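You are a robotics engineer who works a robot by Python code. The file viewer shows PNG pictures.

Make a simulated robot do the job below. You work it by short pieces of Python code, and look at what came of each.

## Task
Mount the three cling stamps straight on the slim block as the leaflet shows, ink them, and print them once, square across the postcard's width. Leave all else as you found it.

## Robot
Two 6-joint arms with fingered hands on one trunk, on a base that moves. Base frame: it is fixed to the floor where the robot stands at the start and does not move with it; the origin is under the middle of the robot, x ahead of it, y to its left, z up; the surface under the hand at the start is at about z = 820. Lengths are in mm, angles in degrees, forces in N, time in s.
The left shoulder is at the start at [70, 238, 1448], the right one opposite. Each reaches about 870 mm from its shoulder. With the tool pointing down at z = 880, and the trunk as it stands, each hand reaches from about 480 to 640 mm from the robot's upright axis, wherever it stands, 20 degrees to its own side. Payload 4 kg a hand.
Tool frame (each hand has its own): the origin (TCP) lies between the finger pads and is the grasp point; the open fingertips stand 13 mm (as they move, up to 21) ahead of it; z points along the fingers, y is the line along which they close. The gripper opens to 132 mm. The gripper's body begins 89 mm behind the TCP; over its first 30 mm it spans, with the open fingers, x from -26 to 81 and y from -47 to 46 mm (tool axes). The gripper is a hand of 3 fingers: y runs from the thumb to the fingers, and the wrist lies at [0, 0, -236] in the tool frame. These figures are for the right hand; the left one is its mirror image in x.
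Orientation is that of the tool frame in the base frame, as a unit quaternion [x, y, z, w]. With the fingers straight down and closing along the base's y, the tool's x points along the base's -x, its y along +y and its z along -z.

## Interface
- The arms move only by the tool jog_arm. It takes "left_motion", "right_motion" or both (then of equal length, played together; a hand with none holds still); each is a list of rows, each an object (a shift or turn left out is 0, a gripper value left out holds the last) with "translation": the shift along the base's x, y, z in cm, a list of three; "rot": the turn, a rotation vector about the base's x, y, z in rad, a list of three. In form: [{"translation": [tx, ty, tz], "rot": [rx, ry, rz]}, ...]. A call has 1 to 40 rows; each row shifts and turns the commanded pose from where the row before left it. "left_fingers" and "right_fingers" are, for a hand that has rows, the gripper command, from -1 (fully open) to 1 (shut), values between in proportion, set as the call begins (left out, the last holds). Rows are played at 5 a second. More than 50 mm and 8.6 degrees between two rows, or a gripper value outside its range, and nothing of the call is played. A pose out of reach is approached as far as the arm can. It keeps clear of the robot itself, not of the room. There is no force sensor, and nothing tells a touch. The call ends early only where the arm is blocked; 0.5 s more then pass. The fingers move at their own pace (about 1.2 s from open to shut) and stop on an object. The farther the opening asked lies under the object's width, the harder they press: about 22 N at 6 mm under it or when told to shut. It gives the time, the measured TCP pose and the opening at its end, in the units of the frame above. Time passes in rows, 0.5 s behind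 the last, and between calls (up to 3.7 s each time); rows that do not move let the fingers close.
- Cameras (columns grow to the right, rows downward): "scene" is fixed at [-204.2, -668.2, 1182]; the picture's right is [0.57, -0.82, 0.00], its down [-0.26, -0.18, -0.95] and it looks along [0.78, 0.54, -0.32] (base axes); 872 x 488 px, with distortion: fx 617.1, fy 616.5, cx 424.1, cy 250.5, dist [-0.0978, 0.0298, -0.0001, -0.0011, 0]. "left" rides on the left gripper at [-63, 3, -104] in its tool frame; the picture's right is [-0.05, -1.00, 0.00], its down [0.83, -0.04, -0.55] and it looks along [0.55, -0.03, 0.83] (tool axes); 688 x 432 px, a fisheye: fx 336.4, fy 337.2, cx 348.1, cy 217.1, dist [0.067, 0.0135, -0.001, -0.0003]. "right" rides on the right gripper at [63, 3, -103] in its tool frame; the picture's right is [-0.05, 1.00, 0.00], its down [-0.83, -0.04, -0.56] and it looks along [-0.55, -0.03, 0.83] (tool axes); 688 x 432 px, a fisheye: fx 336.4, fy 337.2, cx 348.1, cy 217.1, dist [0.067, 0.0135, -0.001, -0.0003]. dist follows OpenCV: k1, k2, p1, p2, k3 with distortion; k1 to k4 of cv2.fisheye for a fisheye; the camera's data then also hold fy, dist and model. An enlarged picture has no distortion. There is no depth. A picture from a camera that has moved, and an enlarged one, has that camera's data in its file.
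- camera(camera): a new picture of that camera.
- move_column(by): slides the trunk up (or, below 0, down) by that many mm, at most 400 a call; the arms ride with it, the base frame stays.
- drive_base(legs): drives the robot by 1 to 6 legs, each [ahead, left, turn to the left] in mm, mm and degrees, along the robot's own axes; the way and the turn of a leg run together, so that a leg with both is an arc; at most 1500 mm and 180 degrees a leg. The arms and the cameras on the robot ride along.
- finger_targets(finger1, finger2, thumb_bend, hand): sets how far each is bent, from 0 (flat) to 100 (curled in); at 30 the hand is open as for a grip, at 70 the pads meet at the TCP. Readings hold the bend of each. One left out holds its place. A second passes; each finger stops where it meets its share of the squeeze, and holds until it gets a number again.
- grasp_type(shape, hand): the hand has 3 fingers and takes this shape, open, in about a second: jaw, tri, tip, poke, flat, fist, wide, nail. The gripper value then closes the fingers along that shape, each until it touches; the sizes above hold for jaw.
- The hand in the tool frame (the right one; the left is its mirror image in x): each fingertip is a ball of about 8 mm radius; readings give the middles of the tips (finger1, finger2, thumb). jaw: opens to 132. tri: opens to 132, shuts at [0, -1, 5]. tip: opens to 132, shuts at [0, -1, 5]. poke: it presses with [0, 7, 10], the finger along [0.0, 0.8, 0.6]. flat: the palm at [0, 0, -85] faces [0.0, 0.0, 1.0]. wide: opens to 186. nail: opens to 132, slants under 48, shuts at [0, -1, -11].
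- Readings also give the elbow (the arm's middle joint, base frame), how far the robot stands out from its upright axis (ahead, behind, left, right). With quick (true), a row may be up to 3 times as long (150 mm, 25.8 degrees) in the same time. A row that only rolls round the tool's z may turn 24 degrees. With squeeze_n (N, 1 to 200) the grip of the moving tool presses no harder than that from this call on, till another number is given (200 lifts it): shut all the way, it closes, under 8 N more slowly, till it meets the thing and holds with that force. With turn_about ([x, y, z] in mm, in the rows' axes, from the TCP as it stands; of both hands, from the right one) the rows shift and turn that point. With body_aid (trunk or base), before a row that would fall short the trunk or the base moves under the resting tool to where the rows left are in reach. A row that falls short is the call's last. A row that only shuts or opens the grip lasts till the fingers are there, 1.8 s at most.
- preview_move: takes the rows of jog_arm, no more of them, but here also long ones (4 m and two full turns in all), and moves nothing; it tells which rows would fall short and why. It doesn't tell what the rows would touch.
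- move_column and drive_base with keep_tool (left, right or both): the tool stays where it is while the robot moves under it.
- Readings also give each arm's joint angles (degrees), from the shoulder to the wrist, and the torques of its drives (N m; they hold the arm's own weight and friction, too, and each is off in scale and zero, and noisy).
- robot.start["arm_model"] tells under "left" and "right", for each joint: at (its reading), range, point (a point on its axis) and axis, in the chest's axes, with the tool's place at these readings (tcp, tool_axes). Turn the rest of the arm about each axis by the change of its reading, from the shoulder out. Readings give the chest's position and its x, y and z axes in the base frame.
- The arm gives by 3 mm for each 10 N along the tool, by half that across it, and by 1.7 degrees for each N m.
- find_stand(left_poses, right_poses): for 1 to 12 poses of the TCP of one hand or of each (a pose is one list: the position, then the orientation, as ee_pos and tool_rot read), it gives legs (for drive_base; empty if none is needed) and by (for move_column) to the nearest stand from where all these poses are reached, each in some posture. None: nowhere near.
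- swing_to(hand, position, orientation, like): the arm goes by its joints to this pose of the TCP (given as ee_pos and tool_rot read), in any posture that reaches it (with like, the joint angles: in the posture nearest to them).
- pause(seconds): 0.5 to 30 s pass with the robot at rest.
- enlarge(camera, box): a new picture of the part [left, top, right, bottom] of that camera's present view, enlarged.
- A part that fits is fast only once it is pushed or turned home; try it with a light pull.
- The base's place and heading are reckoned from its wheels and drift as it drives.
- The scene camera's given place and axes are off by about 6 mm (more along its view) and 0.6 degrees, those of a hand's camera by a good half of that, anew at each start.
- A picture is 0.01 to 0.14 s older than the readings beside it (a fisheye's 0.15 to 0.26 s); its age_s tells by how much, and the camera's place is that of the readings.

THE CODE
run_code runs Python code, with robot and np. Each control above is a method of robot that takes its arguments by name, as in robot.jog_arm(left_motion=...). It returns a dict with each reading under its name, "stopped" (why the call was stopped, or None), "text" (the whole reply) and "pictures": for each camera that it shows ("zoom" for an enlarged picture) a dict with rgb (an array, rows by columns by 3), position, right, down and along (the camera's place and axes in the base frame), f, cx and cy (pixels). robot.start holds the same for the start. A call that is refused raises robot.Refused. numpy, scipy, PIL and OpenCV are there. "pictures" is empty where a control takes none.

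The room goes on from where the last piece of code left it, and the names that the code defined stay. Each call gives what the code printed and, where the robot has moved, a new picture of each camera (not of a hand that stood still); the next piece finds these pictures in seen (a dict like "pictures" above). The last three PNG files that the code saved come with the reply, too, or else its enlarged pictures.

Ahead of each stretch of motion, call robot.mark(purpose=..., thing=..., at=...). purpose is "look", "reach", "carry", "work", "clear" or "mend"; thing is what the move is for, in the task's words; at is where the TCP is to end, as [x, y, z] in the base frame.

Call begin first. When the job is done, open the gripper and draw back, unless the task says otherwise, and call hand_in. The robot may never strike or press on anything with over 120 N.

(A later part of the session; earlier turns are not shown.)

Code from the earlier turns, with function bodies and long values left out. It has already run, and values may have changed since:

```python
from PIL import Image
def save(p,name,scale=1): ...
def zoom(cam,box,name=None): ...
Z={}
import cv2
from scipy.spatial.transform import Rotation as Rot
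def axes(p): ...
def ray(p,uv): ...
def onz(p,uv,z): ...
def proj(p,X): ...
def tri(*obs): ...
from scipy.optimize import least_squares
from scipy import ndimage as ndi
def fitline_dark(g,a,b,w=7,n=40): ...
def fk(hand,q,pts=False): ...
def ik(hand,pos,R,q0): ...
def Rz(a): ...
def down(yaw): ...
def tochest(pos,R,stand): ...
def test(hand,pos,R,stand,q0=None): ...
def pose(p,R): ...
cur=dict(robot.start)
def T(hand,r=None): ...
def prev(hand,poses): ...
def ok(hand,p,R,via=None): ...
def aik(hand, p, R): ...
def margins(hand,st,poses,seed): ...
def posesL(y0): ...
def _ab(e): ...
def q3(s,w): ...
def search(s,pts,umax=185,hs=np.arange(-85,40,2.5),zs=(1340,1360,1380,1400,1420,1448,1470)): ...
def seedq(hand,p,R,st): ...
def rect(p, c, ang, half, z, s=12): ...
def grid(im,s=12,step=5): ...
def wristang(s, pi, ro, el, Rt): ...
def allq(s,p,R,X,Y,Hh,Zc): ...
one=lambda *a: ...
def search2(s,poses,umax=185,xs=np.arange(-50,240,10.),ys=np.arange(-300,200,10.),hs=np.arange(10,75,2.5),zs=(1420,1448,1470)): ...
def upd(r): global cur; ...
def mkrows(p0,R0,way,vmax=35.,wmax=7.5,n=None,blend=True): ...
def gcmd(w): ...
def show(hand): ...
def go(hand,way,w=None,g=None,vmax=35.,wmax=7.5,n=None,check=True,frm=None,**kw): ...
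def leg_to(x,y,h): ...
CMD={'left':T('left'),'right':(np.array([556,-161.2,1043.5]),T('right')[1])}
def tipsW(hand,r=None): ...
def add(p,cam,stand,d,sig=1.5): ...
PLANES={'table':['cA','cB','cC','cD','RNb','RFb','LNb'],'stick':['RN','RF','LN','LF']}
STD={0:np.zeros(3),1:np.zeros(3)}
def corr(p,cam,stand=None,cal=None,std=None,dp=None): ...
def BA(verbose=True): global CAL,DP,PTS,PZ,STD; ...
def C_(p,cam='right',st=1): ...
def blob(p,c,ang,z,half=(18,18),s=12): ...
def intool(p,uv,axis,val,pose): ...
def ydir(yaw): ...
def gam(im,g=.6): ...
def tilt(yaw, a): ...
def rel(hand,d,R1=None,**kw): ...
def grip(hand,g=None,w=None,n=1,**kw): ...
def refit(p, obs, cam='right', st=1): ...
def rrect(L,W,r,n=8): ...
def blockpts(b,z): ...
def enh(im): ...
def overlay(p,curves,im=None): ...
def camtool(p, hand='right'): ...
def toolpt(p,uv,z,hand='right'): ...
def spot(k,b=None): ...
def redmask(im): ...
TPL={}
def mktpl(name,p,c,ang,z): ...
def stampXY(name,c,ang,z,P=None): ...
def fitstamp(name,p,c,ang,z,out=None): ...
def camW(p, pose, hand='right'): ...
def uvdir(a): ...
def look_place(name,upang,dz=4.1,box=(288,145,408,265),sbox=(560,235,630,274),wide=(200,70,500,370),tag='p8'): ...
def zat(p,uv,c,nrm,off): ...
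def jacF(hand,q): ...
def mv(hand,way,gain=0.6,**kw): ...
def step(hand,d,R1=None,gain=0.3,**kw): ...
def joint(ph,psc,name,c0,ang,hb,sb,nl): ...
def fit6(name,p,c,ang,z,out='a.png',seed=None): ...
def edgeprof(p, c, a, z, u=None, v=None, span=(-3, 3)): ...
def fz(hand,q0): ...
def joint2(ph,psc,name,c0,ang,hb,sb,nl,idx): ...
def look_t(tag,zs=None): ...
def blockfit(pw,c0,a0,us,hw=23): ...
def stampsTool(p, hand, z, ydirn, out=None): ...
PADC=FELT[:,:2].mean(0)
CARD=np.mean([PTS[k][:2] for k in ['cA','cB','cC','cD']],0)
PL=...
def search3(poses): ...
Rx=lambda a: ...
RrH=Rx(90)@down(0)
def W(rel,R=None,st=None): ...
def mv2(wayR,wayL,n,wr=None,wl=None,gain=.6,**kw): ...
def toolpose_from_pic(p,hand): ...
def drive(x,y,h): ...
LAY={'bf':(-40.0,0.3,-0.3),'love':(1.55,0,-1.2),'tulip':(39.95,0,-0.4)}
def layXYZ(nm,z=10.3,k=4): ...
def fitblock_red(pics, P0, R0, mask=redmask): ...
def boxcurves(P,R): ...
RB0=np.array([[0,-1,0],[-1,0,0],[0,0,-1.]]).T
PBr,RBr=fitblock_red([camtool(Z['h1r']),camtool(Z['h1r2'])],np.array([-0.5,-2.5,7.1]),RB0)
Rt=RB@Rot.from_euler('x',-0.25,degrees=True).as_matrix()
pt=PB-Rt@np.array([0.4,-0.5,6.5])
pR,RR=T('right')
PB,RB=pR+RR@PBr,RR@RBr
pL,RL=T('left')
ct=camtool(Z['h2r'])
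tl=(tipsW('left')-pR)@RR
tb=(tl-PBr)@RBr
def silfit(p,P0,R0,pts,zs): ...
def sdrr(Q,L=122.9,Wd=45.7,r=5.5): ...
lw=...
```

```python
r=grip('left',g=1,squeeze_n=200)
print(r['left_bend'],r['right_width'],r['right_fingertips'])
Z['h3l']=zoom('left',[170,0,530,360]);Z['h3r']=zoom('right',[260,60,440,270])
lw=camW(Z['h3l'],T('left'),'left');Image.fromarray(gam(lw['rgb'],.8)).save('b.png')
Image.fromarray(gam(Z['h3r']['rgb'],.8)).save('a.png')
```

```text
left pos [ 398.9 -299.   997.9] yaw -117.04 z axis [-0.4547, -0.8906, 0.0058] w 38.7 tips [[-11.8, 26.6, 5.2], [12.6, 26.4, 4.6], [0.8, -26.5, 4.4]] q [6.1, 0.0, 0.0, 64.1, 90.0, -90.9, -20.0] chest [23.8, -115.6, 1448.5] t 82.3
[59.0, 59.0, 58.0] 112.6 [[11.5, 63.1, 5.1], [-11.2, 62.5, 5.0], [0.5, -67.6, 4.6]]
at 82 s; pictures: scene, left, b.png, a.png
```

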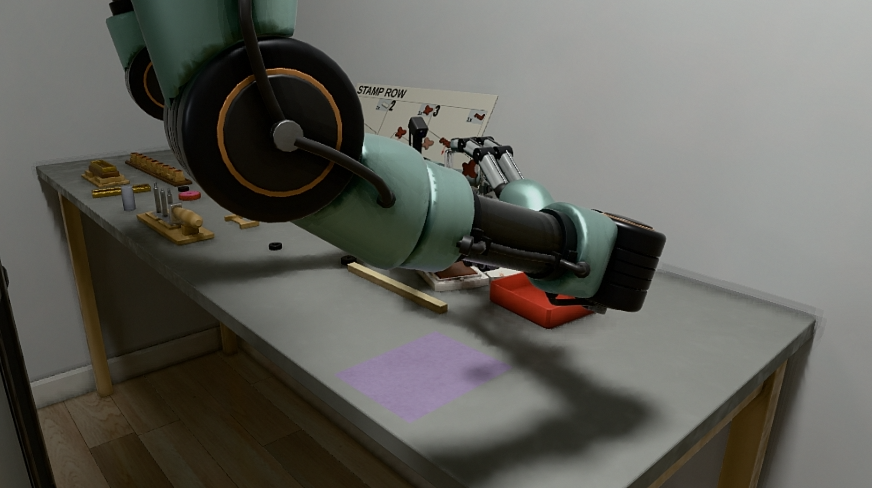

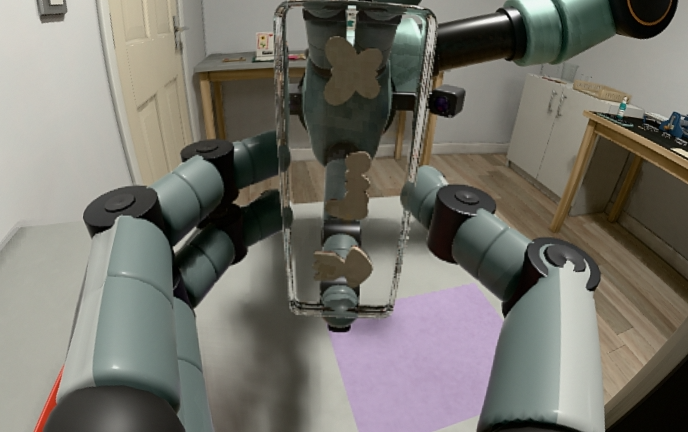

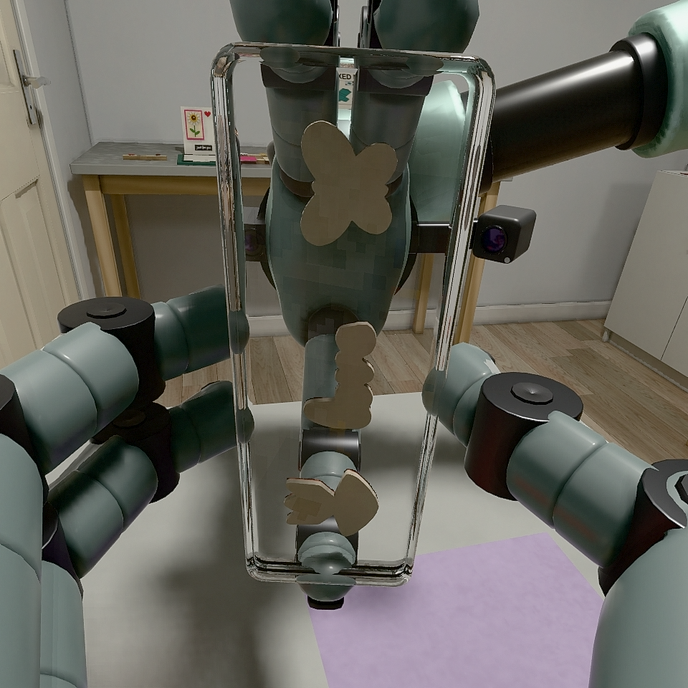

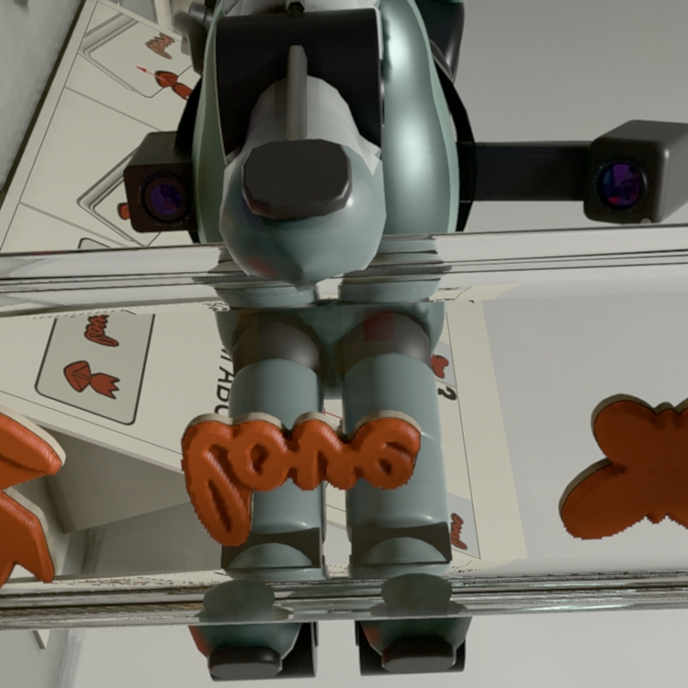

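```python
robot.mark(purpose='clear',thing='slim block (right hand lets go)',at=[*map(float,CMD['right'][0]-RR[:,2]*45)])
r=grip('right',g=-1,n=3)
r=step('right',-RR[:,2]*45,vmax=20)
Z['h4l']=zoom('left',[170,0,530,360]);Z['h4r']=zoom('right',[210,40,480,230])
Image.fromarray(gam(Z['h4l']['rgb'],.8)).save('b.png');Image.fromarray(gam(Z['h4r']['rgb'],.8)).save('a.png');show('left')
```

```text
right pos [ 391.9 -309.1  999. ] yaw -76.75 z axis [0.4484, 0.8939, -0.002] w 131.8 tips [[12.1, 73.6, 5.2], [-12.6, 74.7, 5.3], [-0.5, -75.7, 4.0]] q [4.6, 1.1, 0.0, 66.6, 91.0, -89.9, -108.8] chest [23.8, -115.6, 1448.5] t 83.9
right pos [ 374.4 -350.2  999.4] yaw -76.75 z axis [0.4484, 0.8939, -0.002] w 131.8 tips [[12.1, 73.6, 5.2], [-12.6, 74.7, 5.3], [-0.5, -75.7, 4.0]] q [4.9, 6.5, 0.0, 65.8, 96.0, -92.1, -109.2] chest [24.3, -115.4, 1447.6] t 85.2
 err [ 2.59 -1.08  0.47] [ 0.14 -0.12  0.27]
left pos [ 399.1 -299.   997.4] yaw -117.18 z axis [-0.4568, -0.8895, 0.0058] w 38.6 tips [[-11.8, 26.6, 5.2], [12.0, 27.4, 5.1], [0.8, -26.5, 4.4]] q [6.2, 0.0, 0.0, 64.0, 90.0, -90.9, -20.1] chest [24.3, -115.4, 1447.6] t 85.2
at 85 s; pictures: scene, right, b.png, a.png
```

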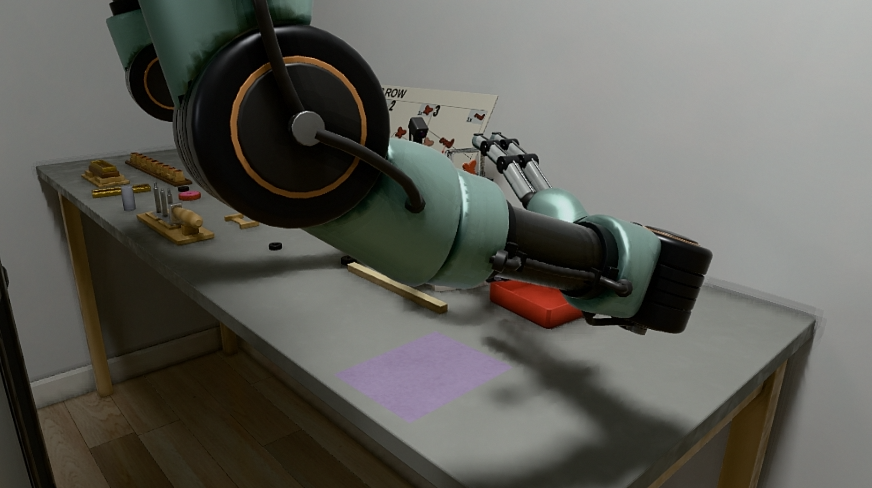

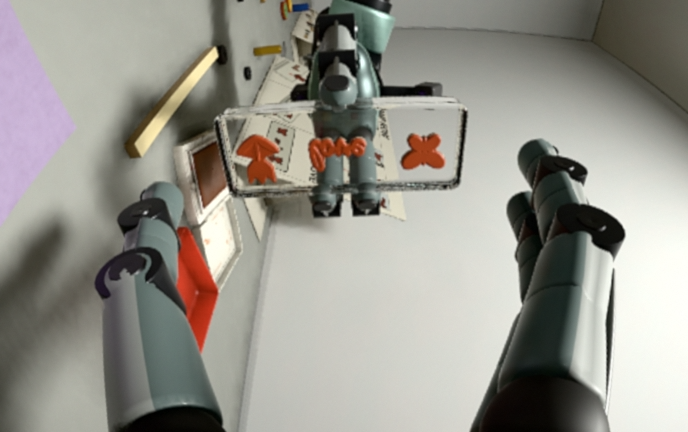

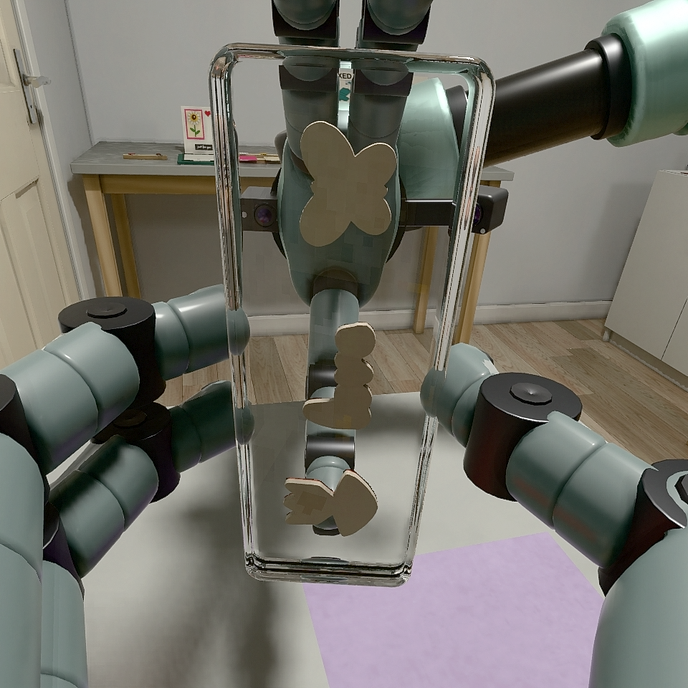

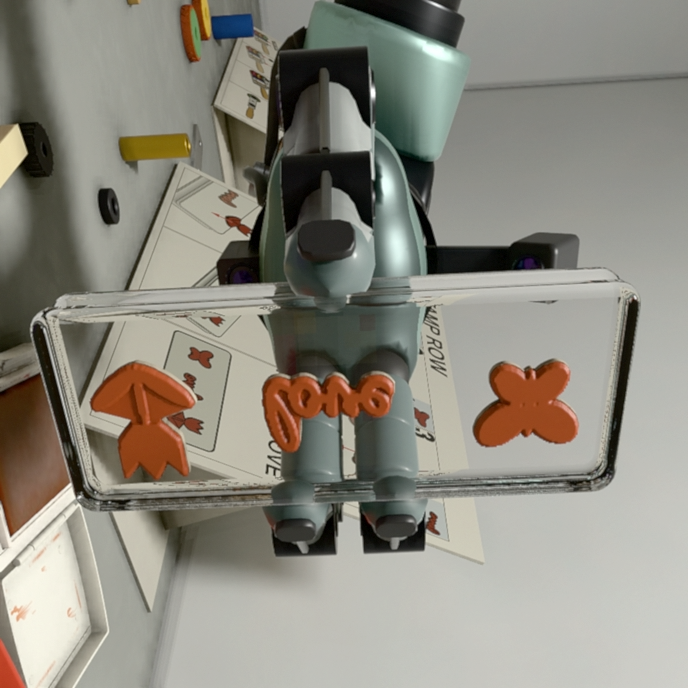

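```python
pR,RR=T('right');pL,RL=T('left')
PB,RB=fitblock_red([camW(Z['h4r'],(pR,RR))],pL+RL@np.array([0.4,0,6.3]),RL)
PBl,RBl=(PB-pL)@RL,RL.T@RB;print(PBl,np.degrees(Rot.from_matrix(RBl).as_rotvec()))
def fitsil(p,P0,R0,pts,z=-6.7,fixz=None):
    D=np.array([ray(p,uv)[1] for uv in pts]);o=np.array(p['position'])
    def fr(x): return P0+x[:3],R0@Rot.from_rotvec(np.radians(x[3:6])).as_matrix()
    def f(x):
        P,R=fr(x);oo=R.T@(o-P)-[0,0,z];dd=D@R;Q=oo+dd*(-oo[2]/dd[:,2:]);return np.r_[sdrr(Q)/.15,x[3]/1.5]
    s=least_squares(f,np.zeros(6));P,R=fr(s.x);print('sil',P,np.degrees(Rot.from_matrix(R).as_rotvec()),'rms',round(np.std(s.fun[:-1])*.15,2));return P,R
ct=camtool(Z['h4l'],'left')
pts=[(260,44),(350,49),(450,54),(211,90),(216,180),(222,280),(235,440),(244,550),(493,100),(478,190),(460,300),(432,450),(415,550),(280,583),(380,587)]
fitsil(ct,PBl,RBl,pts)
Image.fromarray(overlay(ct,boxcurves(PBl,RBl),gam(ct['rgb'],.8))).save('a.png')
# poses after the planned drive, checked in the present stand's frame
ST2=(-70,-150,-63)
def tostand(p,R,st):
    x,y,h=st;q=Rz(-h)@(np.array(p,float)-[x,y,0]);return W(q,Rz(-h)@R)
for p,R in PL: print(np.ravel(allq(1,p,R,*one(*ST2,1448))))
seq=[W((430,120,985),Rx(-55)@down(-80))]+[tostand(np.r_[PADC,905],down(-127),ST2),tostand(np.r_[PADC,850],down(-127),ST2),tostand(np.r_[PADC,900],down(-127),ST2),tostand(np.r_[CARD,900],down(-102),ST2),tostand(np.r_[CARD,832],down(-102),ST2)]
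print(prev('left',seq)['text']);print(seq[1][0])
```

```text
block fit [ 3.6   0.69 -1.24  2.61 -0.22 -0.02  0.21] 3 inl 0.59
[1.64 2.88 4.03] [ 2.61 -0.22 -0.02]
sil [0.66 0.02 4.01] [ 0.57  0.55 -0.16] rms 0.13
[-14.98  46.28  78.3   49.26 -67.14  16.85]
[-21.36  56.17  88.24  56.75 -67.66  24.42]
[-16.14  48.66  75.77  52.84 -64.82  14.24]
[-23.66  59.26  85.86  60.91 -64.27  22.05]
[-17.32   2.15 101.31   2.06 -83.97  51.42]
[-18.46   2.82 114.01   2.68 -95.52  52.15]
every row is in reach
left fingertips at the last pose, as now bent (base frame): [[444.0, -30.0, 827.0], [434.0, -8.0, 827.0], [390.0, -42.0, 828.0]]
[545.73 237.99 905.  ]
at 85 s; pictures: scene, a.png
```

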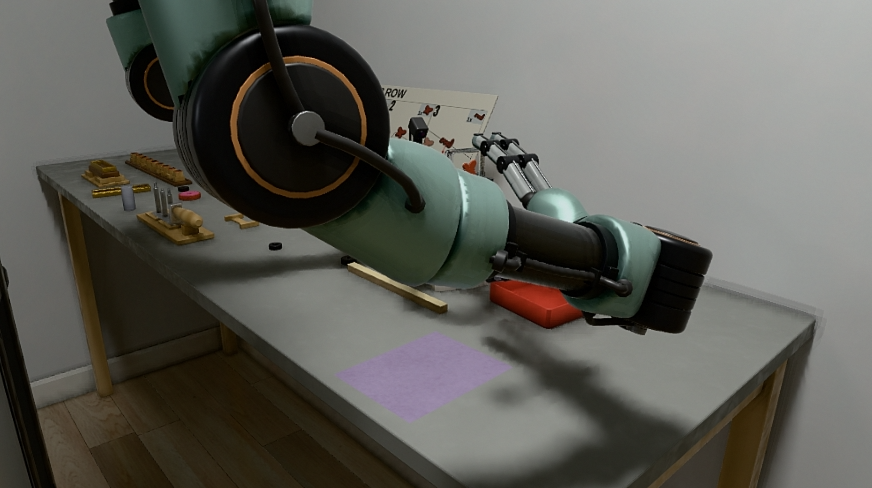

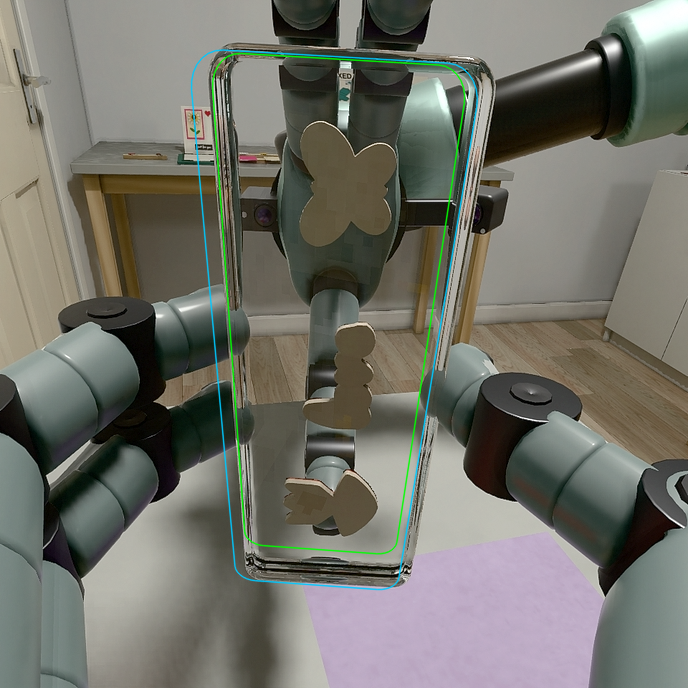

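```python
PBl=np.array([0.6,0,4.4]);RBl=Rot.from_rotvec(np.radians([0.6,0.4,-0.15])).as_matrix()
robot.mark(purpose='carry',thing='slim block with the stamps, to the ink pad',at=[*map(float,PADC),890])
r=drive(*ST2)
D2=dict(r['pictures'])
def blockpose_to_tcp(c,zface,a_u):
    # block face-down: u along direction a_u, stamp faces at zface
    Rb=down(a_u-180);Pb=np.r_[c,zface+11.2];Rt=Rb@RBl.T;return Pb-Rt@PBl,Rt
print(blockpose_to_tcp(PADC,880,53)[1]@[1,0,0],down(-127)@[1,0,0],cur['robot x, y, heading'])
```

```text
[-41.429713147105105, -89.89974488257909, -36.9] [-67.5, -144.2, -63.2] None
left pos [ 122.6 -524.6  997.3] yaw -154.09 z axis [-0.8995, -0.437, 0.0031] w 38.7 tips [[-11.8, 26.6, 5.2], [12.2, 26.2, 6.2], [0.8, -26.5, 4.4]] q [6.2, 0.0, 0.0, 64.0, 90.0, -90.9, -20.1] chest [-66.2, -152.8, 1447.8] t 88.0
 cmd [ 124.04 -518.3   996.99]
right pos [  71.3 -548.5 1000.7] yaw -76.88 z axis [0.897, 0.4421, -0.0019] w 131.8 tips [[12.1, 73.6, 5.2], [-12.6, 74.7, 5.3], [-0.5, -75.7, 4.0]] q [4.8, 6.5, 0.0, 65.9, 96.0, -92.1, -109.2] chest [-66.2, -152.8, 1447.8] t 88.0
 cmd [  71.87 -542.79  999.07]
[ 0.6   0.8  -0.01] [0.6 0.8 0. ] [-67.5, -144.2, -63.2]
at 88 s; pictures: scene, right, left
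```

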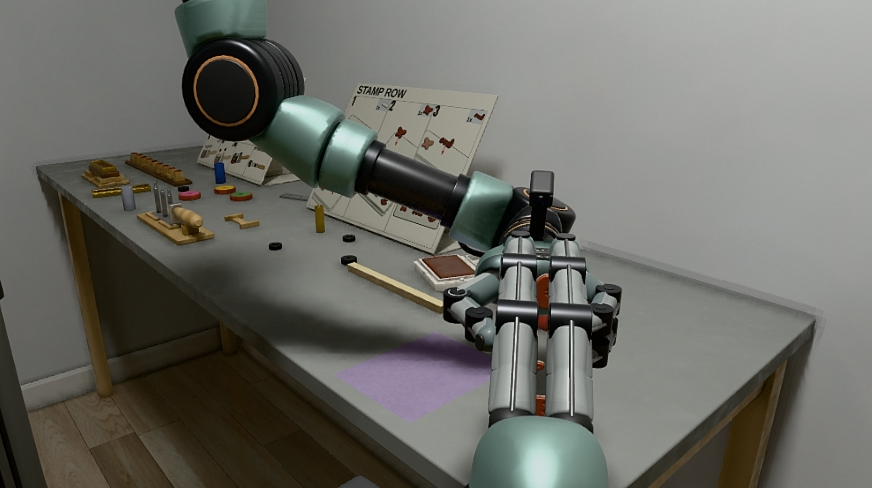

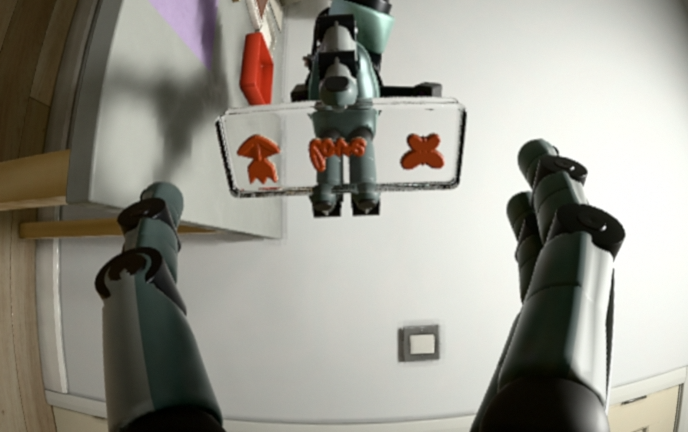

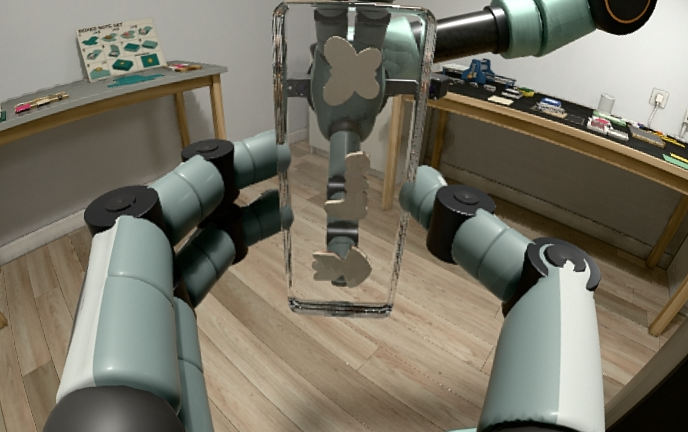

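```python
CMD['left']=T('left');CMD['right']=T('right');STN=(-68.5,-149.5,-63.2)
ph,Rh=blockpose_to_tcp(PADC,880,53)
wayL=[W((420,80,997),Rx(-78)@down(-90),STN),W((400,290,960),Rx(-30)@down(-78),STN),(np.r_[ph[:2]+[-25,-8],915],Rh),(ph,Rh)]
wayR=[W((390,-85,985),RrH,STN),W((300,-100,945),RrH,STN)]
r=mv2(wayR,wayL,22)
I1_read=dict(cur)
Z['i1w']=zoom('left',[130,0,570,432],'a.png');Z['i1s']=zoom('scene',[385,205,525,300]);Image.fromarray(gam(Z['i1s']['rgb'],.8)).save('b.png')
```

```text
right pos [ -19.4 -461.3  945.7] yaw -95.1 z axis [0.8936, 0.4488, -0.0027] w 131.8 tips [[12.1, 73.6, 5.2], [-12.6, 74.7, 5.3], [-0.5, -75.7, 4.0]] q [-10.0, 12.2, 0.0, 68.2, 101.2, -94.3, -121.3] chest [-64.3, -150.5, 1448.1] t 93.4
 err [3.1  1.06 0.7 ] [ 0.02  0.18 -0.13]
left pos [ 560.  -180.5  894.5] yaw -127.12 z axis [0.0009, -0.0107, -0.9999] w 38.6 tips [[-11.3, 24.8, 4.6], [12.2, 26.2, 6.2], [0.8, -26.5, 4.4]] q [-23.6, 57.8, 0.0, 87.4, 59.0, -64.4, 23.5] chest [-64.3, -150.5, 1448.1] t 93.4
 err [-1.54  2.22 -1.1 ] [0.07 0.19 0.02]
at 93 s; pictures: scene, right, left, a.png, b.png
```

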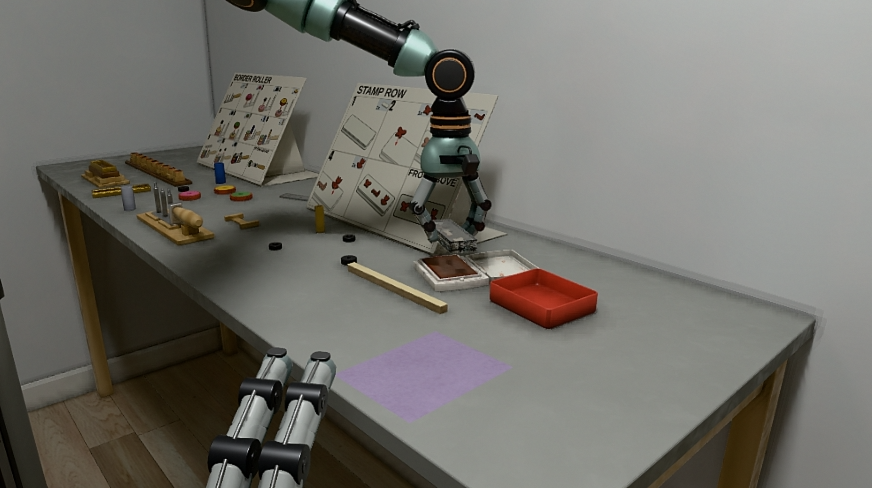

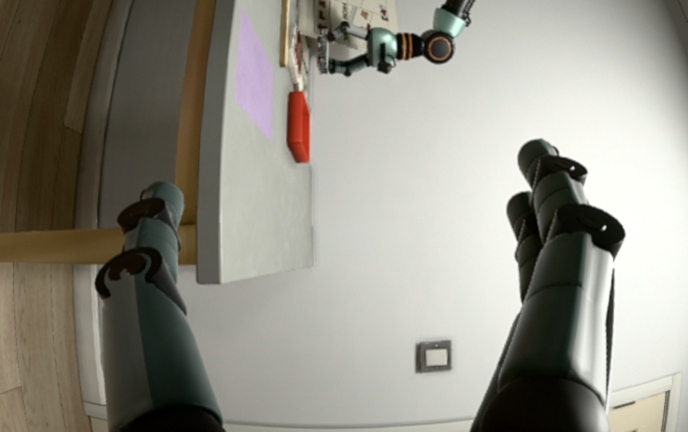

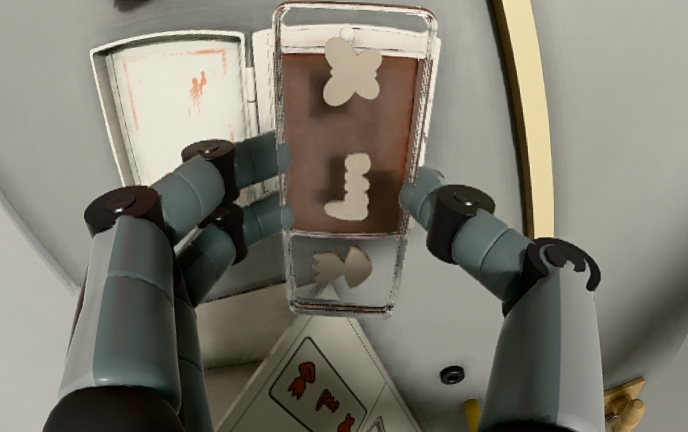

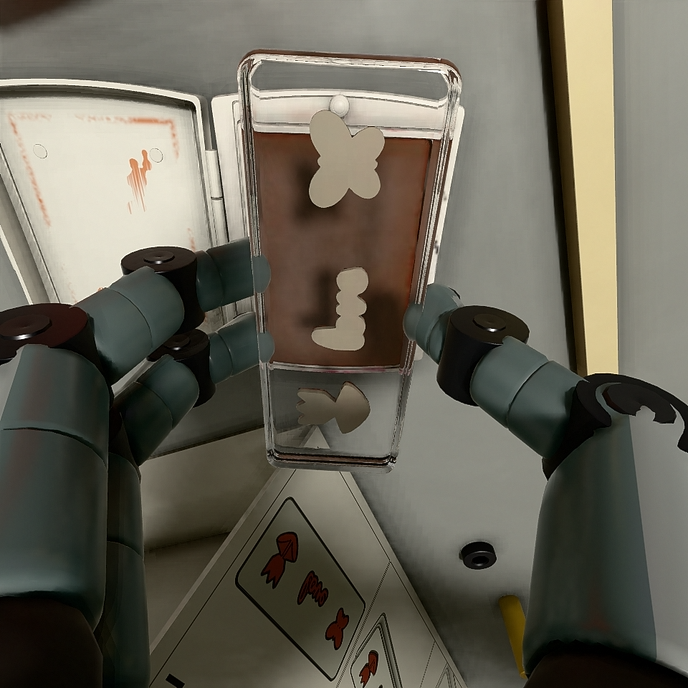

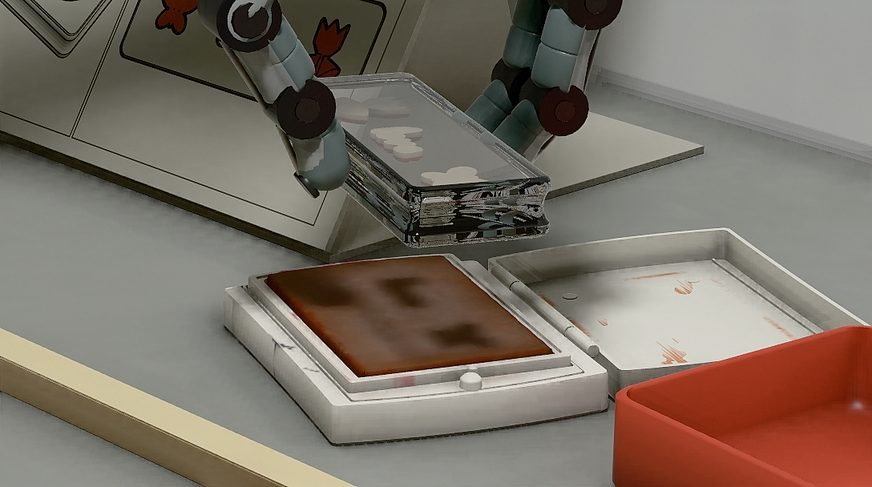

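```python
Z['i1r']=zoom('right',[205,0,355,150],'a.png')
Z['i1l']=zoom('left',[80,15,280,215],'b.png')
Z['i1l2']=zoom('left',[250,290,480,432],'c.png')
print({k:proj(corr(Z['i1r'],'right'),PTS[k])[0] for k in ['cA','cB','cC','cD','RN','RNb']})
```

```text
{'cA': array([354.74, 365.46]), 'cB': array([359.38, 661.71]), 'cC': array([206.07, 483.94]), 'cD': array([204.11,  56.35]), 'RN': array([403.47, 345.08]), 'RNb': array([378.38, 345.86])}
at 93 s; pictures: a.png, b.png, c.png
```

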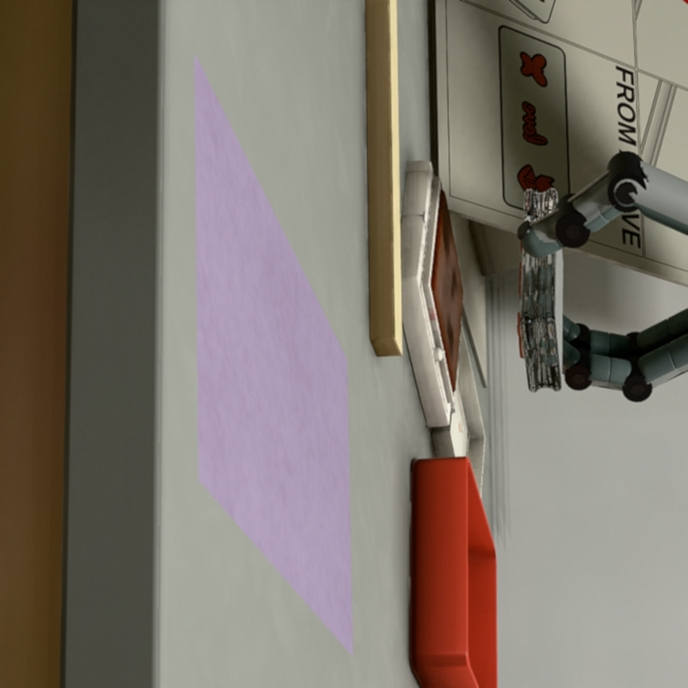

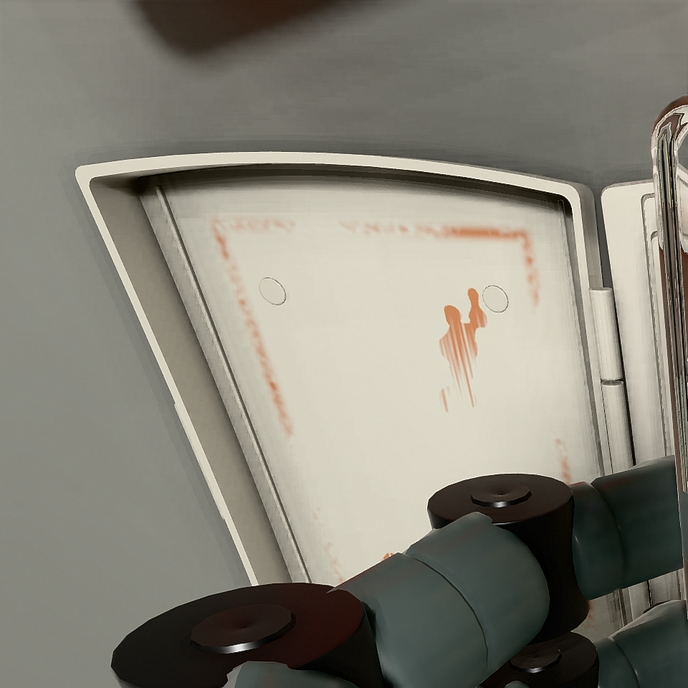

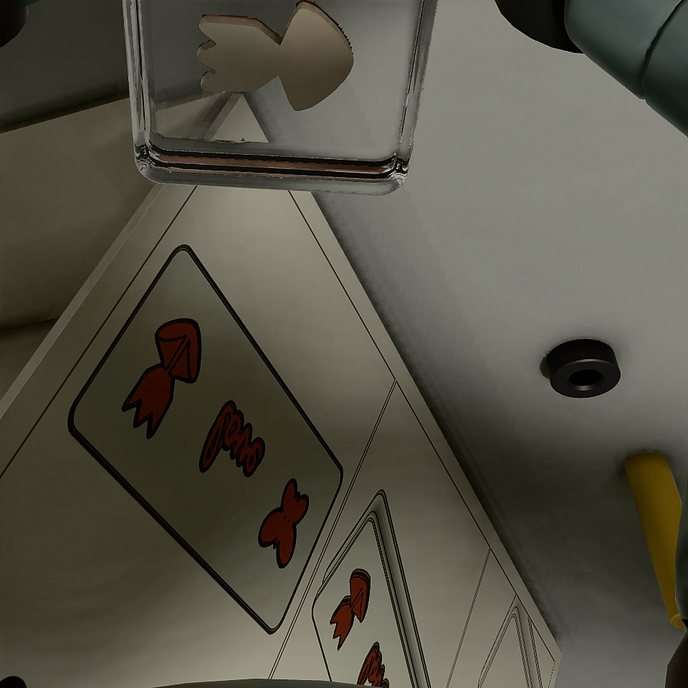

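```python
STD[2]=np.zeros(3)
add(Z['i1r'],'right',2,{'cA':(347,360),'cB':(353,656),'cC':(199,481),'cD':(195,55),'leaf':(449,196)},1.5)
add(Z['i1l'],'left',2,{'lido2':(496,299),'lido3':(272,291)},1.5)
add(Z['i1l2'],'left',2,{'leafT':(396,382),'ring':(587,379)},1.5)
add(Z['p1_pad'],'right',1,{'lido2':(23,297)},2);add(Z['r2'],'right',0,{'lido2':(240,440),'lido3':(168,502)},2);add(Z['p3_pad'],'right',1,{'lido2':(267,526),'lido3':(372,560)},2)
add(Z['above'],'scene',None,{'leafT':(83,455)},2);add(Z['h0l_b'],'left',1,{'leafT':(563,281),'ring':(551,377)},2);add(Z['p2_s'],'scene',None,{'ring':(175,160)},2)
PLANES['lid']=['lido','lido2','lido3']
u=BA();print(u[1][2])
def w2r(p,R=None,st=2):
    s=STD[st];Q=Rz(-s[2]);q=Q@(np.array(p,float)-[s[0],s[1],0]);return q if R is None else (q,Q@R)
def r2w(p,R,st=2):
    s=STD[st];Q=Rz(s[2]);return Q@np.array(p,float)+[s[0],s[1],0],Q@R
pW,RW=r2w(*T('left'));PB,RB=pW+RW@PBl,RW@RBl;print('block world',PB,RB[:,2],'pad in robot frame',w2r(np.r_[PADC,838]))
Z['i1s2']=zoom('scene',[422,212,492,258]);sc=corr(Z['i1s2'],'scene')
Image.fromarray(overlay(sc,boxcurves(PB,RB),gam(sc['rgb'],.8))).save('a.png')
Z['i1r2']=zoom('right',[295,5,375,85]);rc=corr(Z['i1r2'],'right',2)
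Image.fromarray(overlay(rc,boxcurves(PB,RB)+[(PB+layXYZ(n,11.2)@RB.T,(0,255,255)) for n in LAY],gam(rc['rgb'],.8))).save('b.png')
lw=camW(Z['i1w'],(pW,RW),'left');Image.fromarray(overlay(lw,boxcurves(PB,RB)[1:],gam(lw['rgb'],.8))).save('c.png')
```

```text
big right 0 cA [-2.27  0.25]
  big left 1 cA [-2.74 -0.51]
cost 29.3 n 118
scene [-3.85  6.75 -2.34 -0.61  0.39  0.02] +- [2.26 1.54 1.98 0.1  0.14 0.11]
right [ 0.71  3.13 -1.04  0.2   0.04 -0.12] +- [0.35 0.33 0.58 0.07 0.11 0.11]
left [ 0.77  3.6   5.76  0.35 -0.28  0.04] +- [0.53 0.51 0.7  0.11 0.12 0.1 ]
stands {1: array([0., 0., 0.]), 0: array([-0.79,  0.91, -0.26]), 2: array([ 0.08,  0.24, -0.44])}
planes {'table': (np.float64(820.06), np.float64(0.4)), 'stick': (np.float64(832.0), np.float64(0.39)), 'lid': (np.float64(822.92), np.float64(0.68))}
[1.01 1.45 0.16]
block world [ 559.06 -184.09  890.1 ] [-0.  0. -1.] pad in robot frame [ 563.21 -178.25  838.  ]
at 93 s; pictures: a.png, b.png, c.png
```

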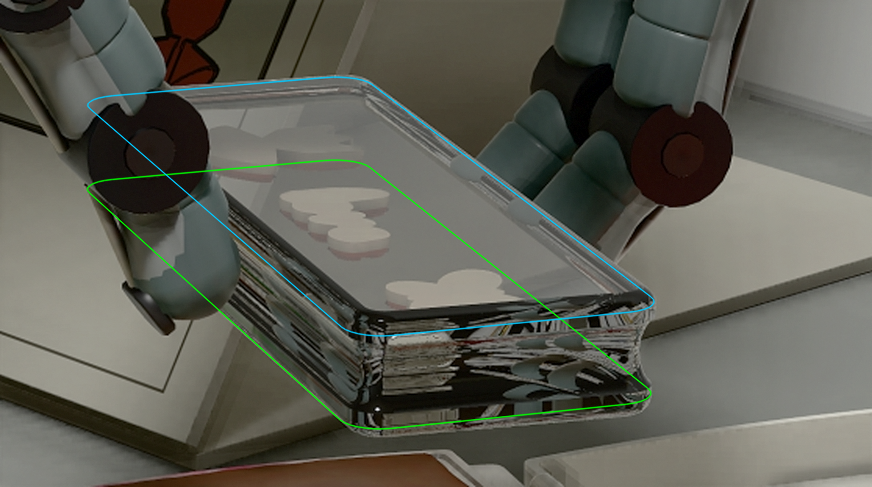

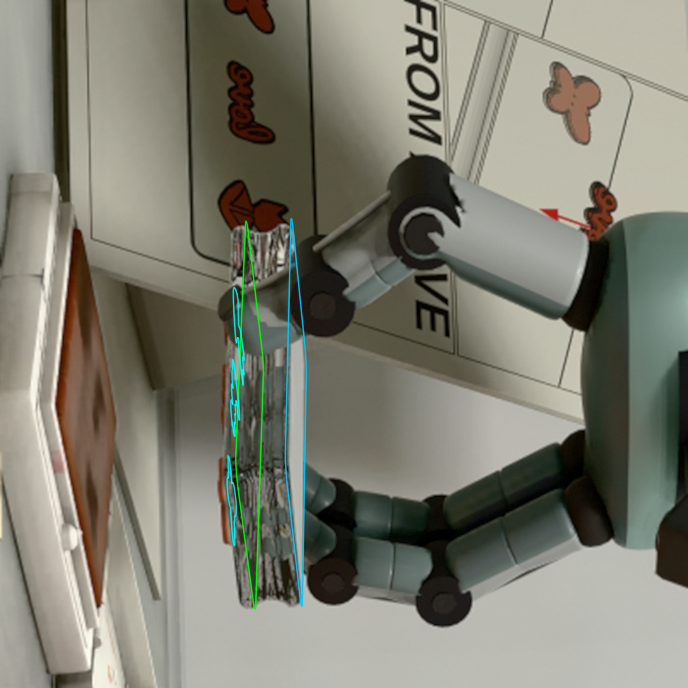

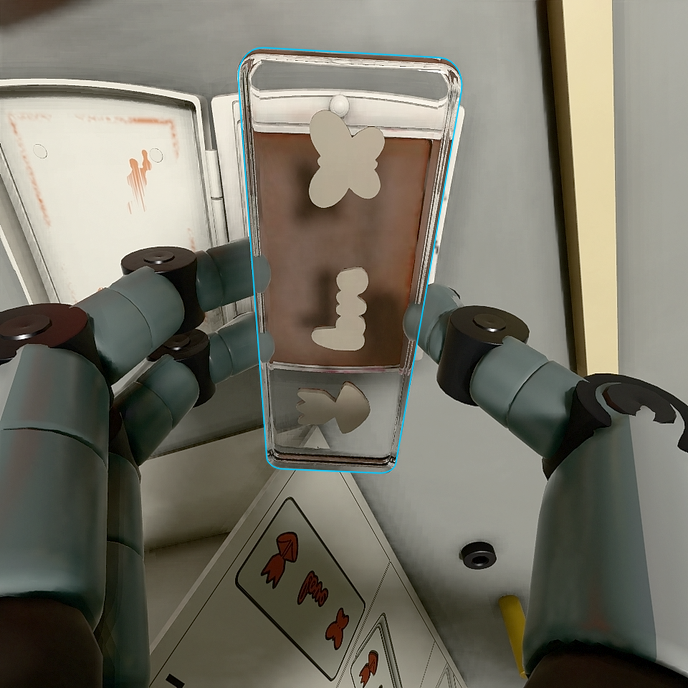

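```python
tw=pW+np.array(cur['left_fingertips'])@RW.T;print(proj(sc,tw),proj(rc,tw),sc['f']/np.linalg.norm(tw[2]-sc['position']))
for uv,v in [((167,335),-35),((128,283),-36)]: print('thumb nail in block frame',intool(sc,uv,1,v,(PB,RB)))
print('near end bottom edge',[intool(sc,uv,0,-60.5,(PB,RB)) for uv in [(390,435),(630,413)]],'thumb-side bottom edge',[intool(sc,uv,1,-22,(PB,RB)) for uv in [(240,322),(330,408)]])
print('top far edge',[intool(sc,uv,1,22,(PB,RB)) for uv in [(390,97),(630,280)]])
print('rcam',[intool(rc,uv,1,v,(PB,RB)) for uv,v in [((218,305),-33),((224,390),-8.3),((219,500),-8.5),((231,430),-22),((231,250),-22)]])
Z['i1r3']=zoom('right',[275,20,335,80]);Image.fromarray(gam(Z['i1r3']['rgb'],.7)).save('a.png')
Z['i1s3']=zoom('scene',[415,248,485,292]);Image.fromarray(gam(Z['i1s3']['rgb'],.7)).save('b.png')
```

```text
[[544.57 249.32]
 [494.93 214.35]
 [183.33 259.11]] [[282.09 514.14]
 [278.06 470.77]
 [261.62 319.24]] 6.907934390071294
thumb nail in block frame [-17.73 -35.     5.35]
thumb nail in block frame [ -3.01 -36.     2.01]
near end bottom edge [array([-60.5 , -17.1 ,   8.08]), array([-60.5 ,  18.42,   8.48])] thumb-side bottom edge [array([-11.97, -22.  ,   6.46]), array([-49.86, -22.  ,   7.14])]
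top far edge [array([45.27, 22.  , -7.57]), array([-50.5,  22. ,  -7.5])]
rcam [array([ -2.92, -33.  ,  11.62]), array([-2.35, -8.3 , 13.17]), array([-53.72,  -8.5 ,  13.08]), array([-43.43, -22.  ,   8.31]), array([ 43.94, -22.  ,  10.65])]
at 93 s; pictures: a.png, b.png
```

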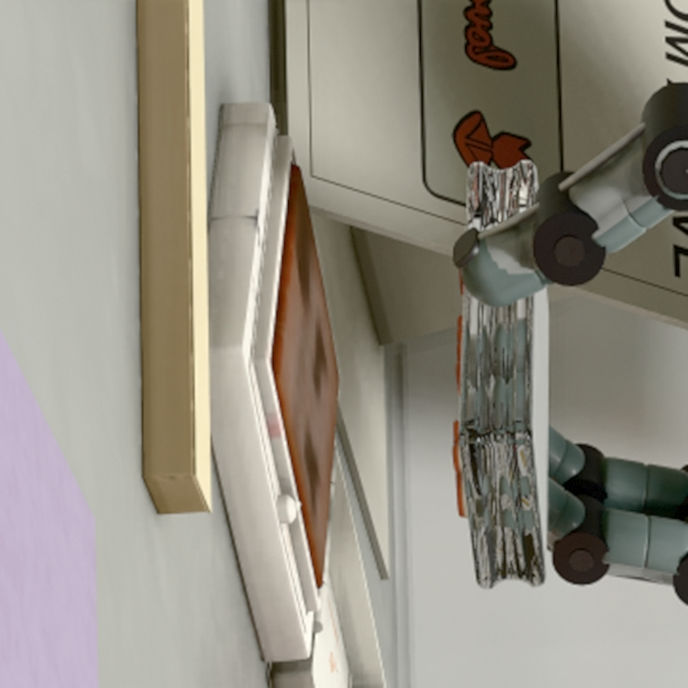

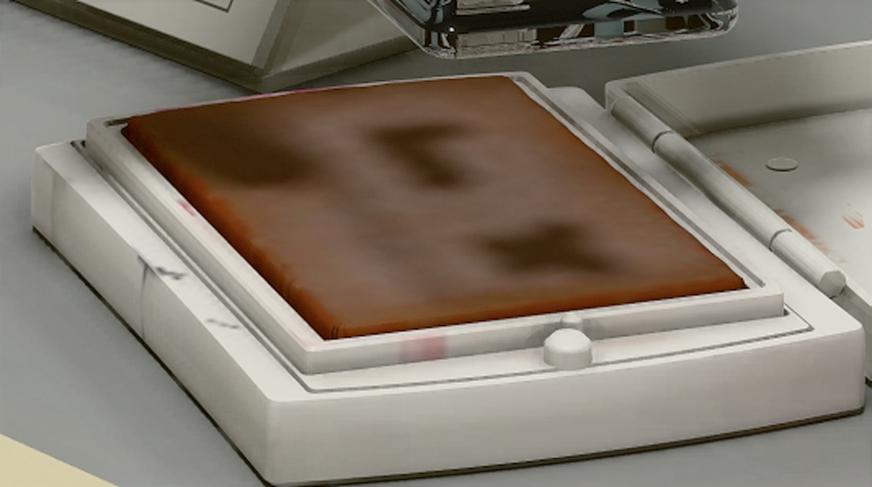

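```python
pp1=C_(Z['p1_pad']);FELT=np.array([onz(pp1,uv,837.2) for uv in [(176,198),(476,124),(554,586),(298,638)]]);PADC=FELT[:,:2].mean(0)
e=FELT[2]+FELT[3]-FELT[0]-FELT[1];PADA=np.degrees(np.arctan2(e[1],e[0]));pd_=e[:2]/np.linalg.norm(e[:2]);print(PADC,PADA)
def target(c,zface,a): return w2r(*blockpose_to_tcp(c,zface,a))
p1,R1=target(PADC+12*pd_,844,PADA)
robot.mark(purpose='work',thing='ink the stamps on the ink pad',at=[*map(float,p1[:2]),848])
r=mv('left',[(p1+[0,0,14],R1),(p1,R1)],vmax=13,gain=.5)
def sideviews(tag,sbox,rbox):
    pW,RW=r2w(*T('left'));PB,RB=pW+RW@PBl,RW@RBl;print('block',PB,'face z',PB[2]-11.2,'u dir',np.degrees(np.arctan2(RB[1,0],RB[0,0])),'tilt',np.degrees(RB[2,:2]))
    Z[tag+'s']=zoom('scene',sbox);sc=corr(Z[tag+'s'],'scene');Image.fromarray(gam(sc['rgb'],.75)).save('a.png')
    Z[tag+'r']=zoom('right',rbox);Image.fromarray(gam(Z[tag+'r']['rgb'],.75)).save('b.png')
    Z[tag+'l']=zoom('left',[170,0,530,360]);Image.fromarray(gam(Z[tag+'l']['rgb'],.85)).save('c.png')
    return PB,RB
PB,RB=sideviews('i2',[412,232,492,285],[275,18,335,78])
```

```text
[ 562.11 -182.09] 52.934611169602995
left pos [ 571.4 -170.4  859.6] yaw -126.76 z axis [0.0009, -0.0197, -0.9998] w 38.4 tips [[-11.3, 24.8, 4.6], [12.2, 26.2, 6.2], [0.8, -26.5, 4.4]] q [-19.4, 51.8, 0.0, 78.6, 56.2, -62.9, 16.3] chest [-64.4, -150.4, 1448.1] t 94.9
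 err [ 1.22 -1.56 -0.  ] [-0.45  0.19  0.01]
block [ 570.53 -174.12  855.19] face z 843.9917243062007 u dir 52.943547928634544 tilt [-0.47  0.11]
at 95 s; pictures: scene, left, a.png, b.png, c.png
```

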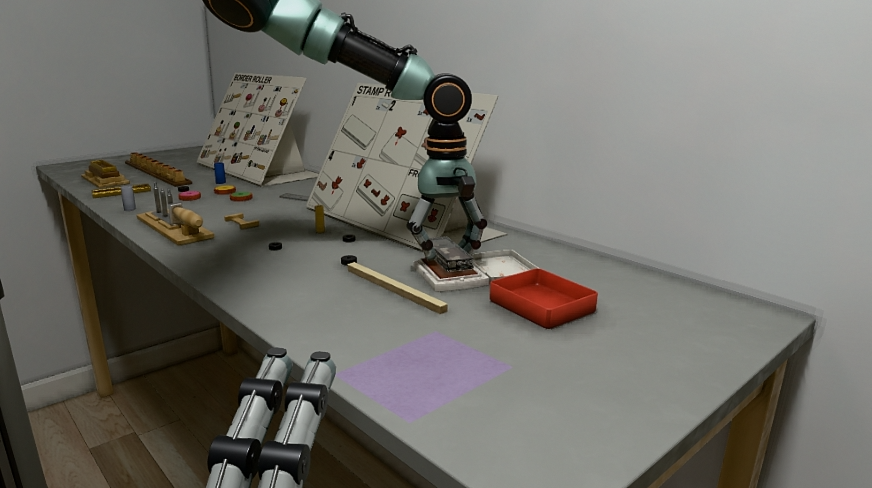

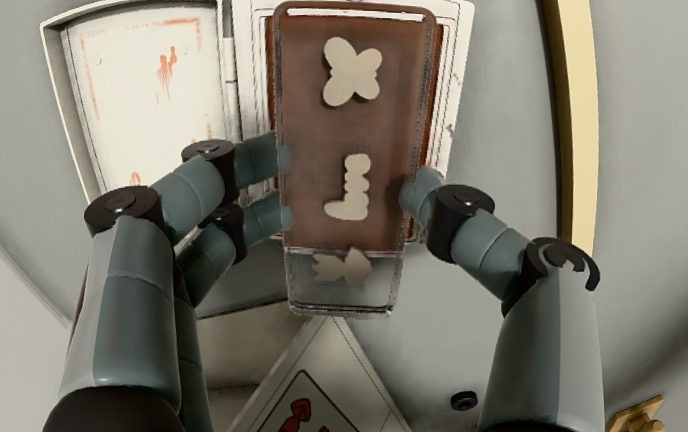

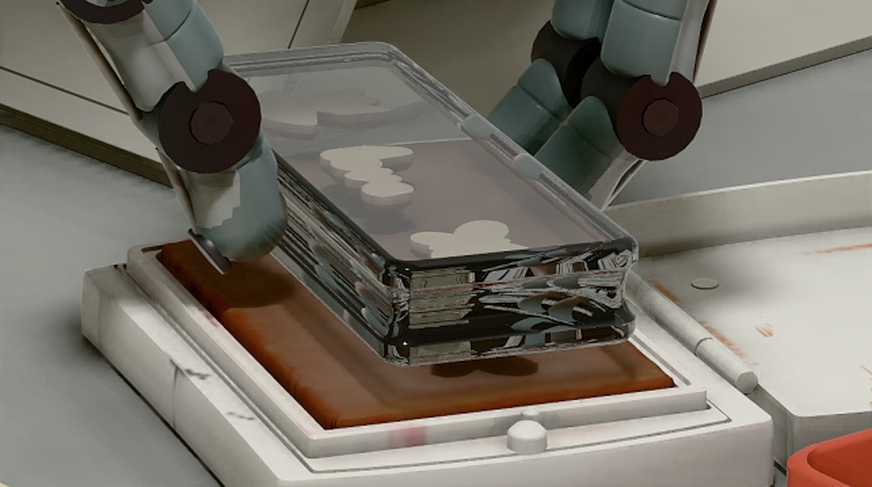

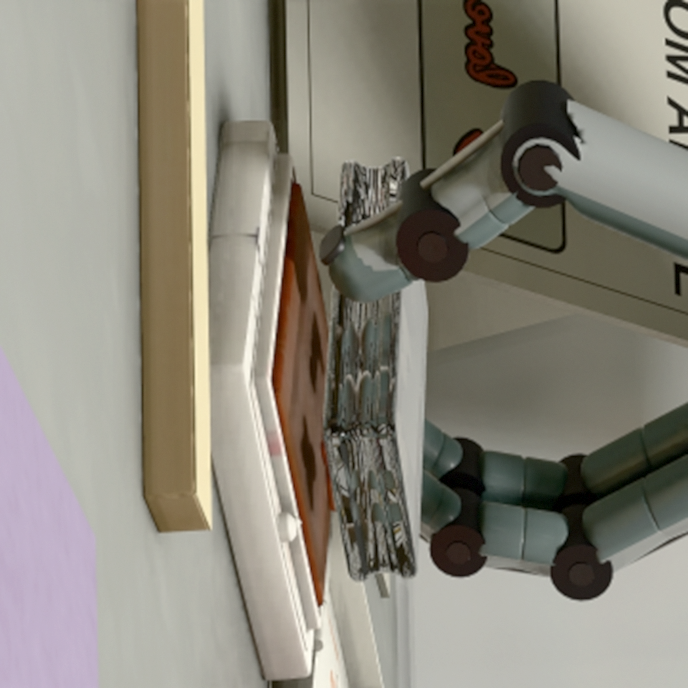

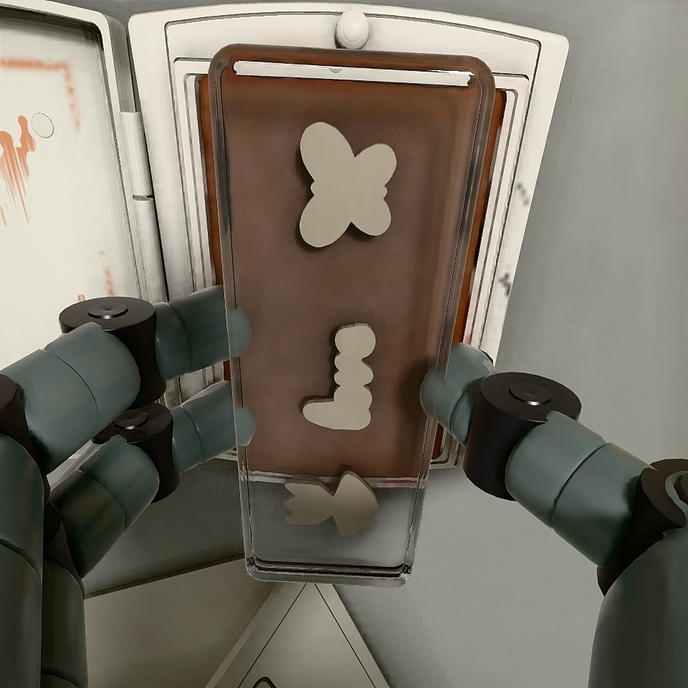

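```python
q0=np.array(cur['left_joint torques']);z0=CMD['left'][0][2]
r=step('left',[0,0,-10.5],n=5,gain=0);print('force',fz('left',q0))
PB,RB=sideviews('i3',[412,232,492,285],[275,18,335,78])
```

```text
left pos [ 570.7 -168.   853.5] yaw -126.66 z axis [0.0063, -0.017, -0.9998] w 38.6 tips [[-12.2, 26.0, 4.1], [11.5, 25.7, 4.7], [0.8, -26.5, 4.4]] q [-18.1, 50.5, 0.0, 76.8, 55.1, -62.9, 15.0] chest [-67.0, -149.1, 1447.7] t 96.0
 err [-0.09  1.62  4.4 ] [-0.07 -0.21  0.11]
force 12.513219737200897
block [ 569.87 -171.7   849.09] face z 837.8948043747795 u dir 53.04817800945821 tilt [-0.17  0.27]
at 96 s; pictures: scene, left, a.png, b.png, c.png
```

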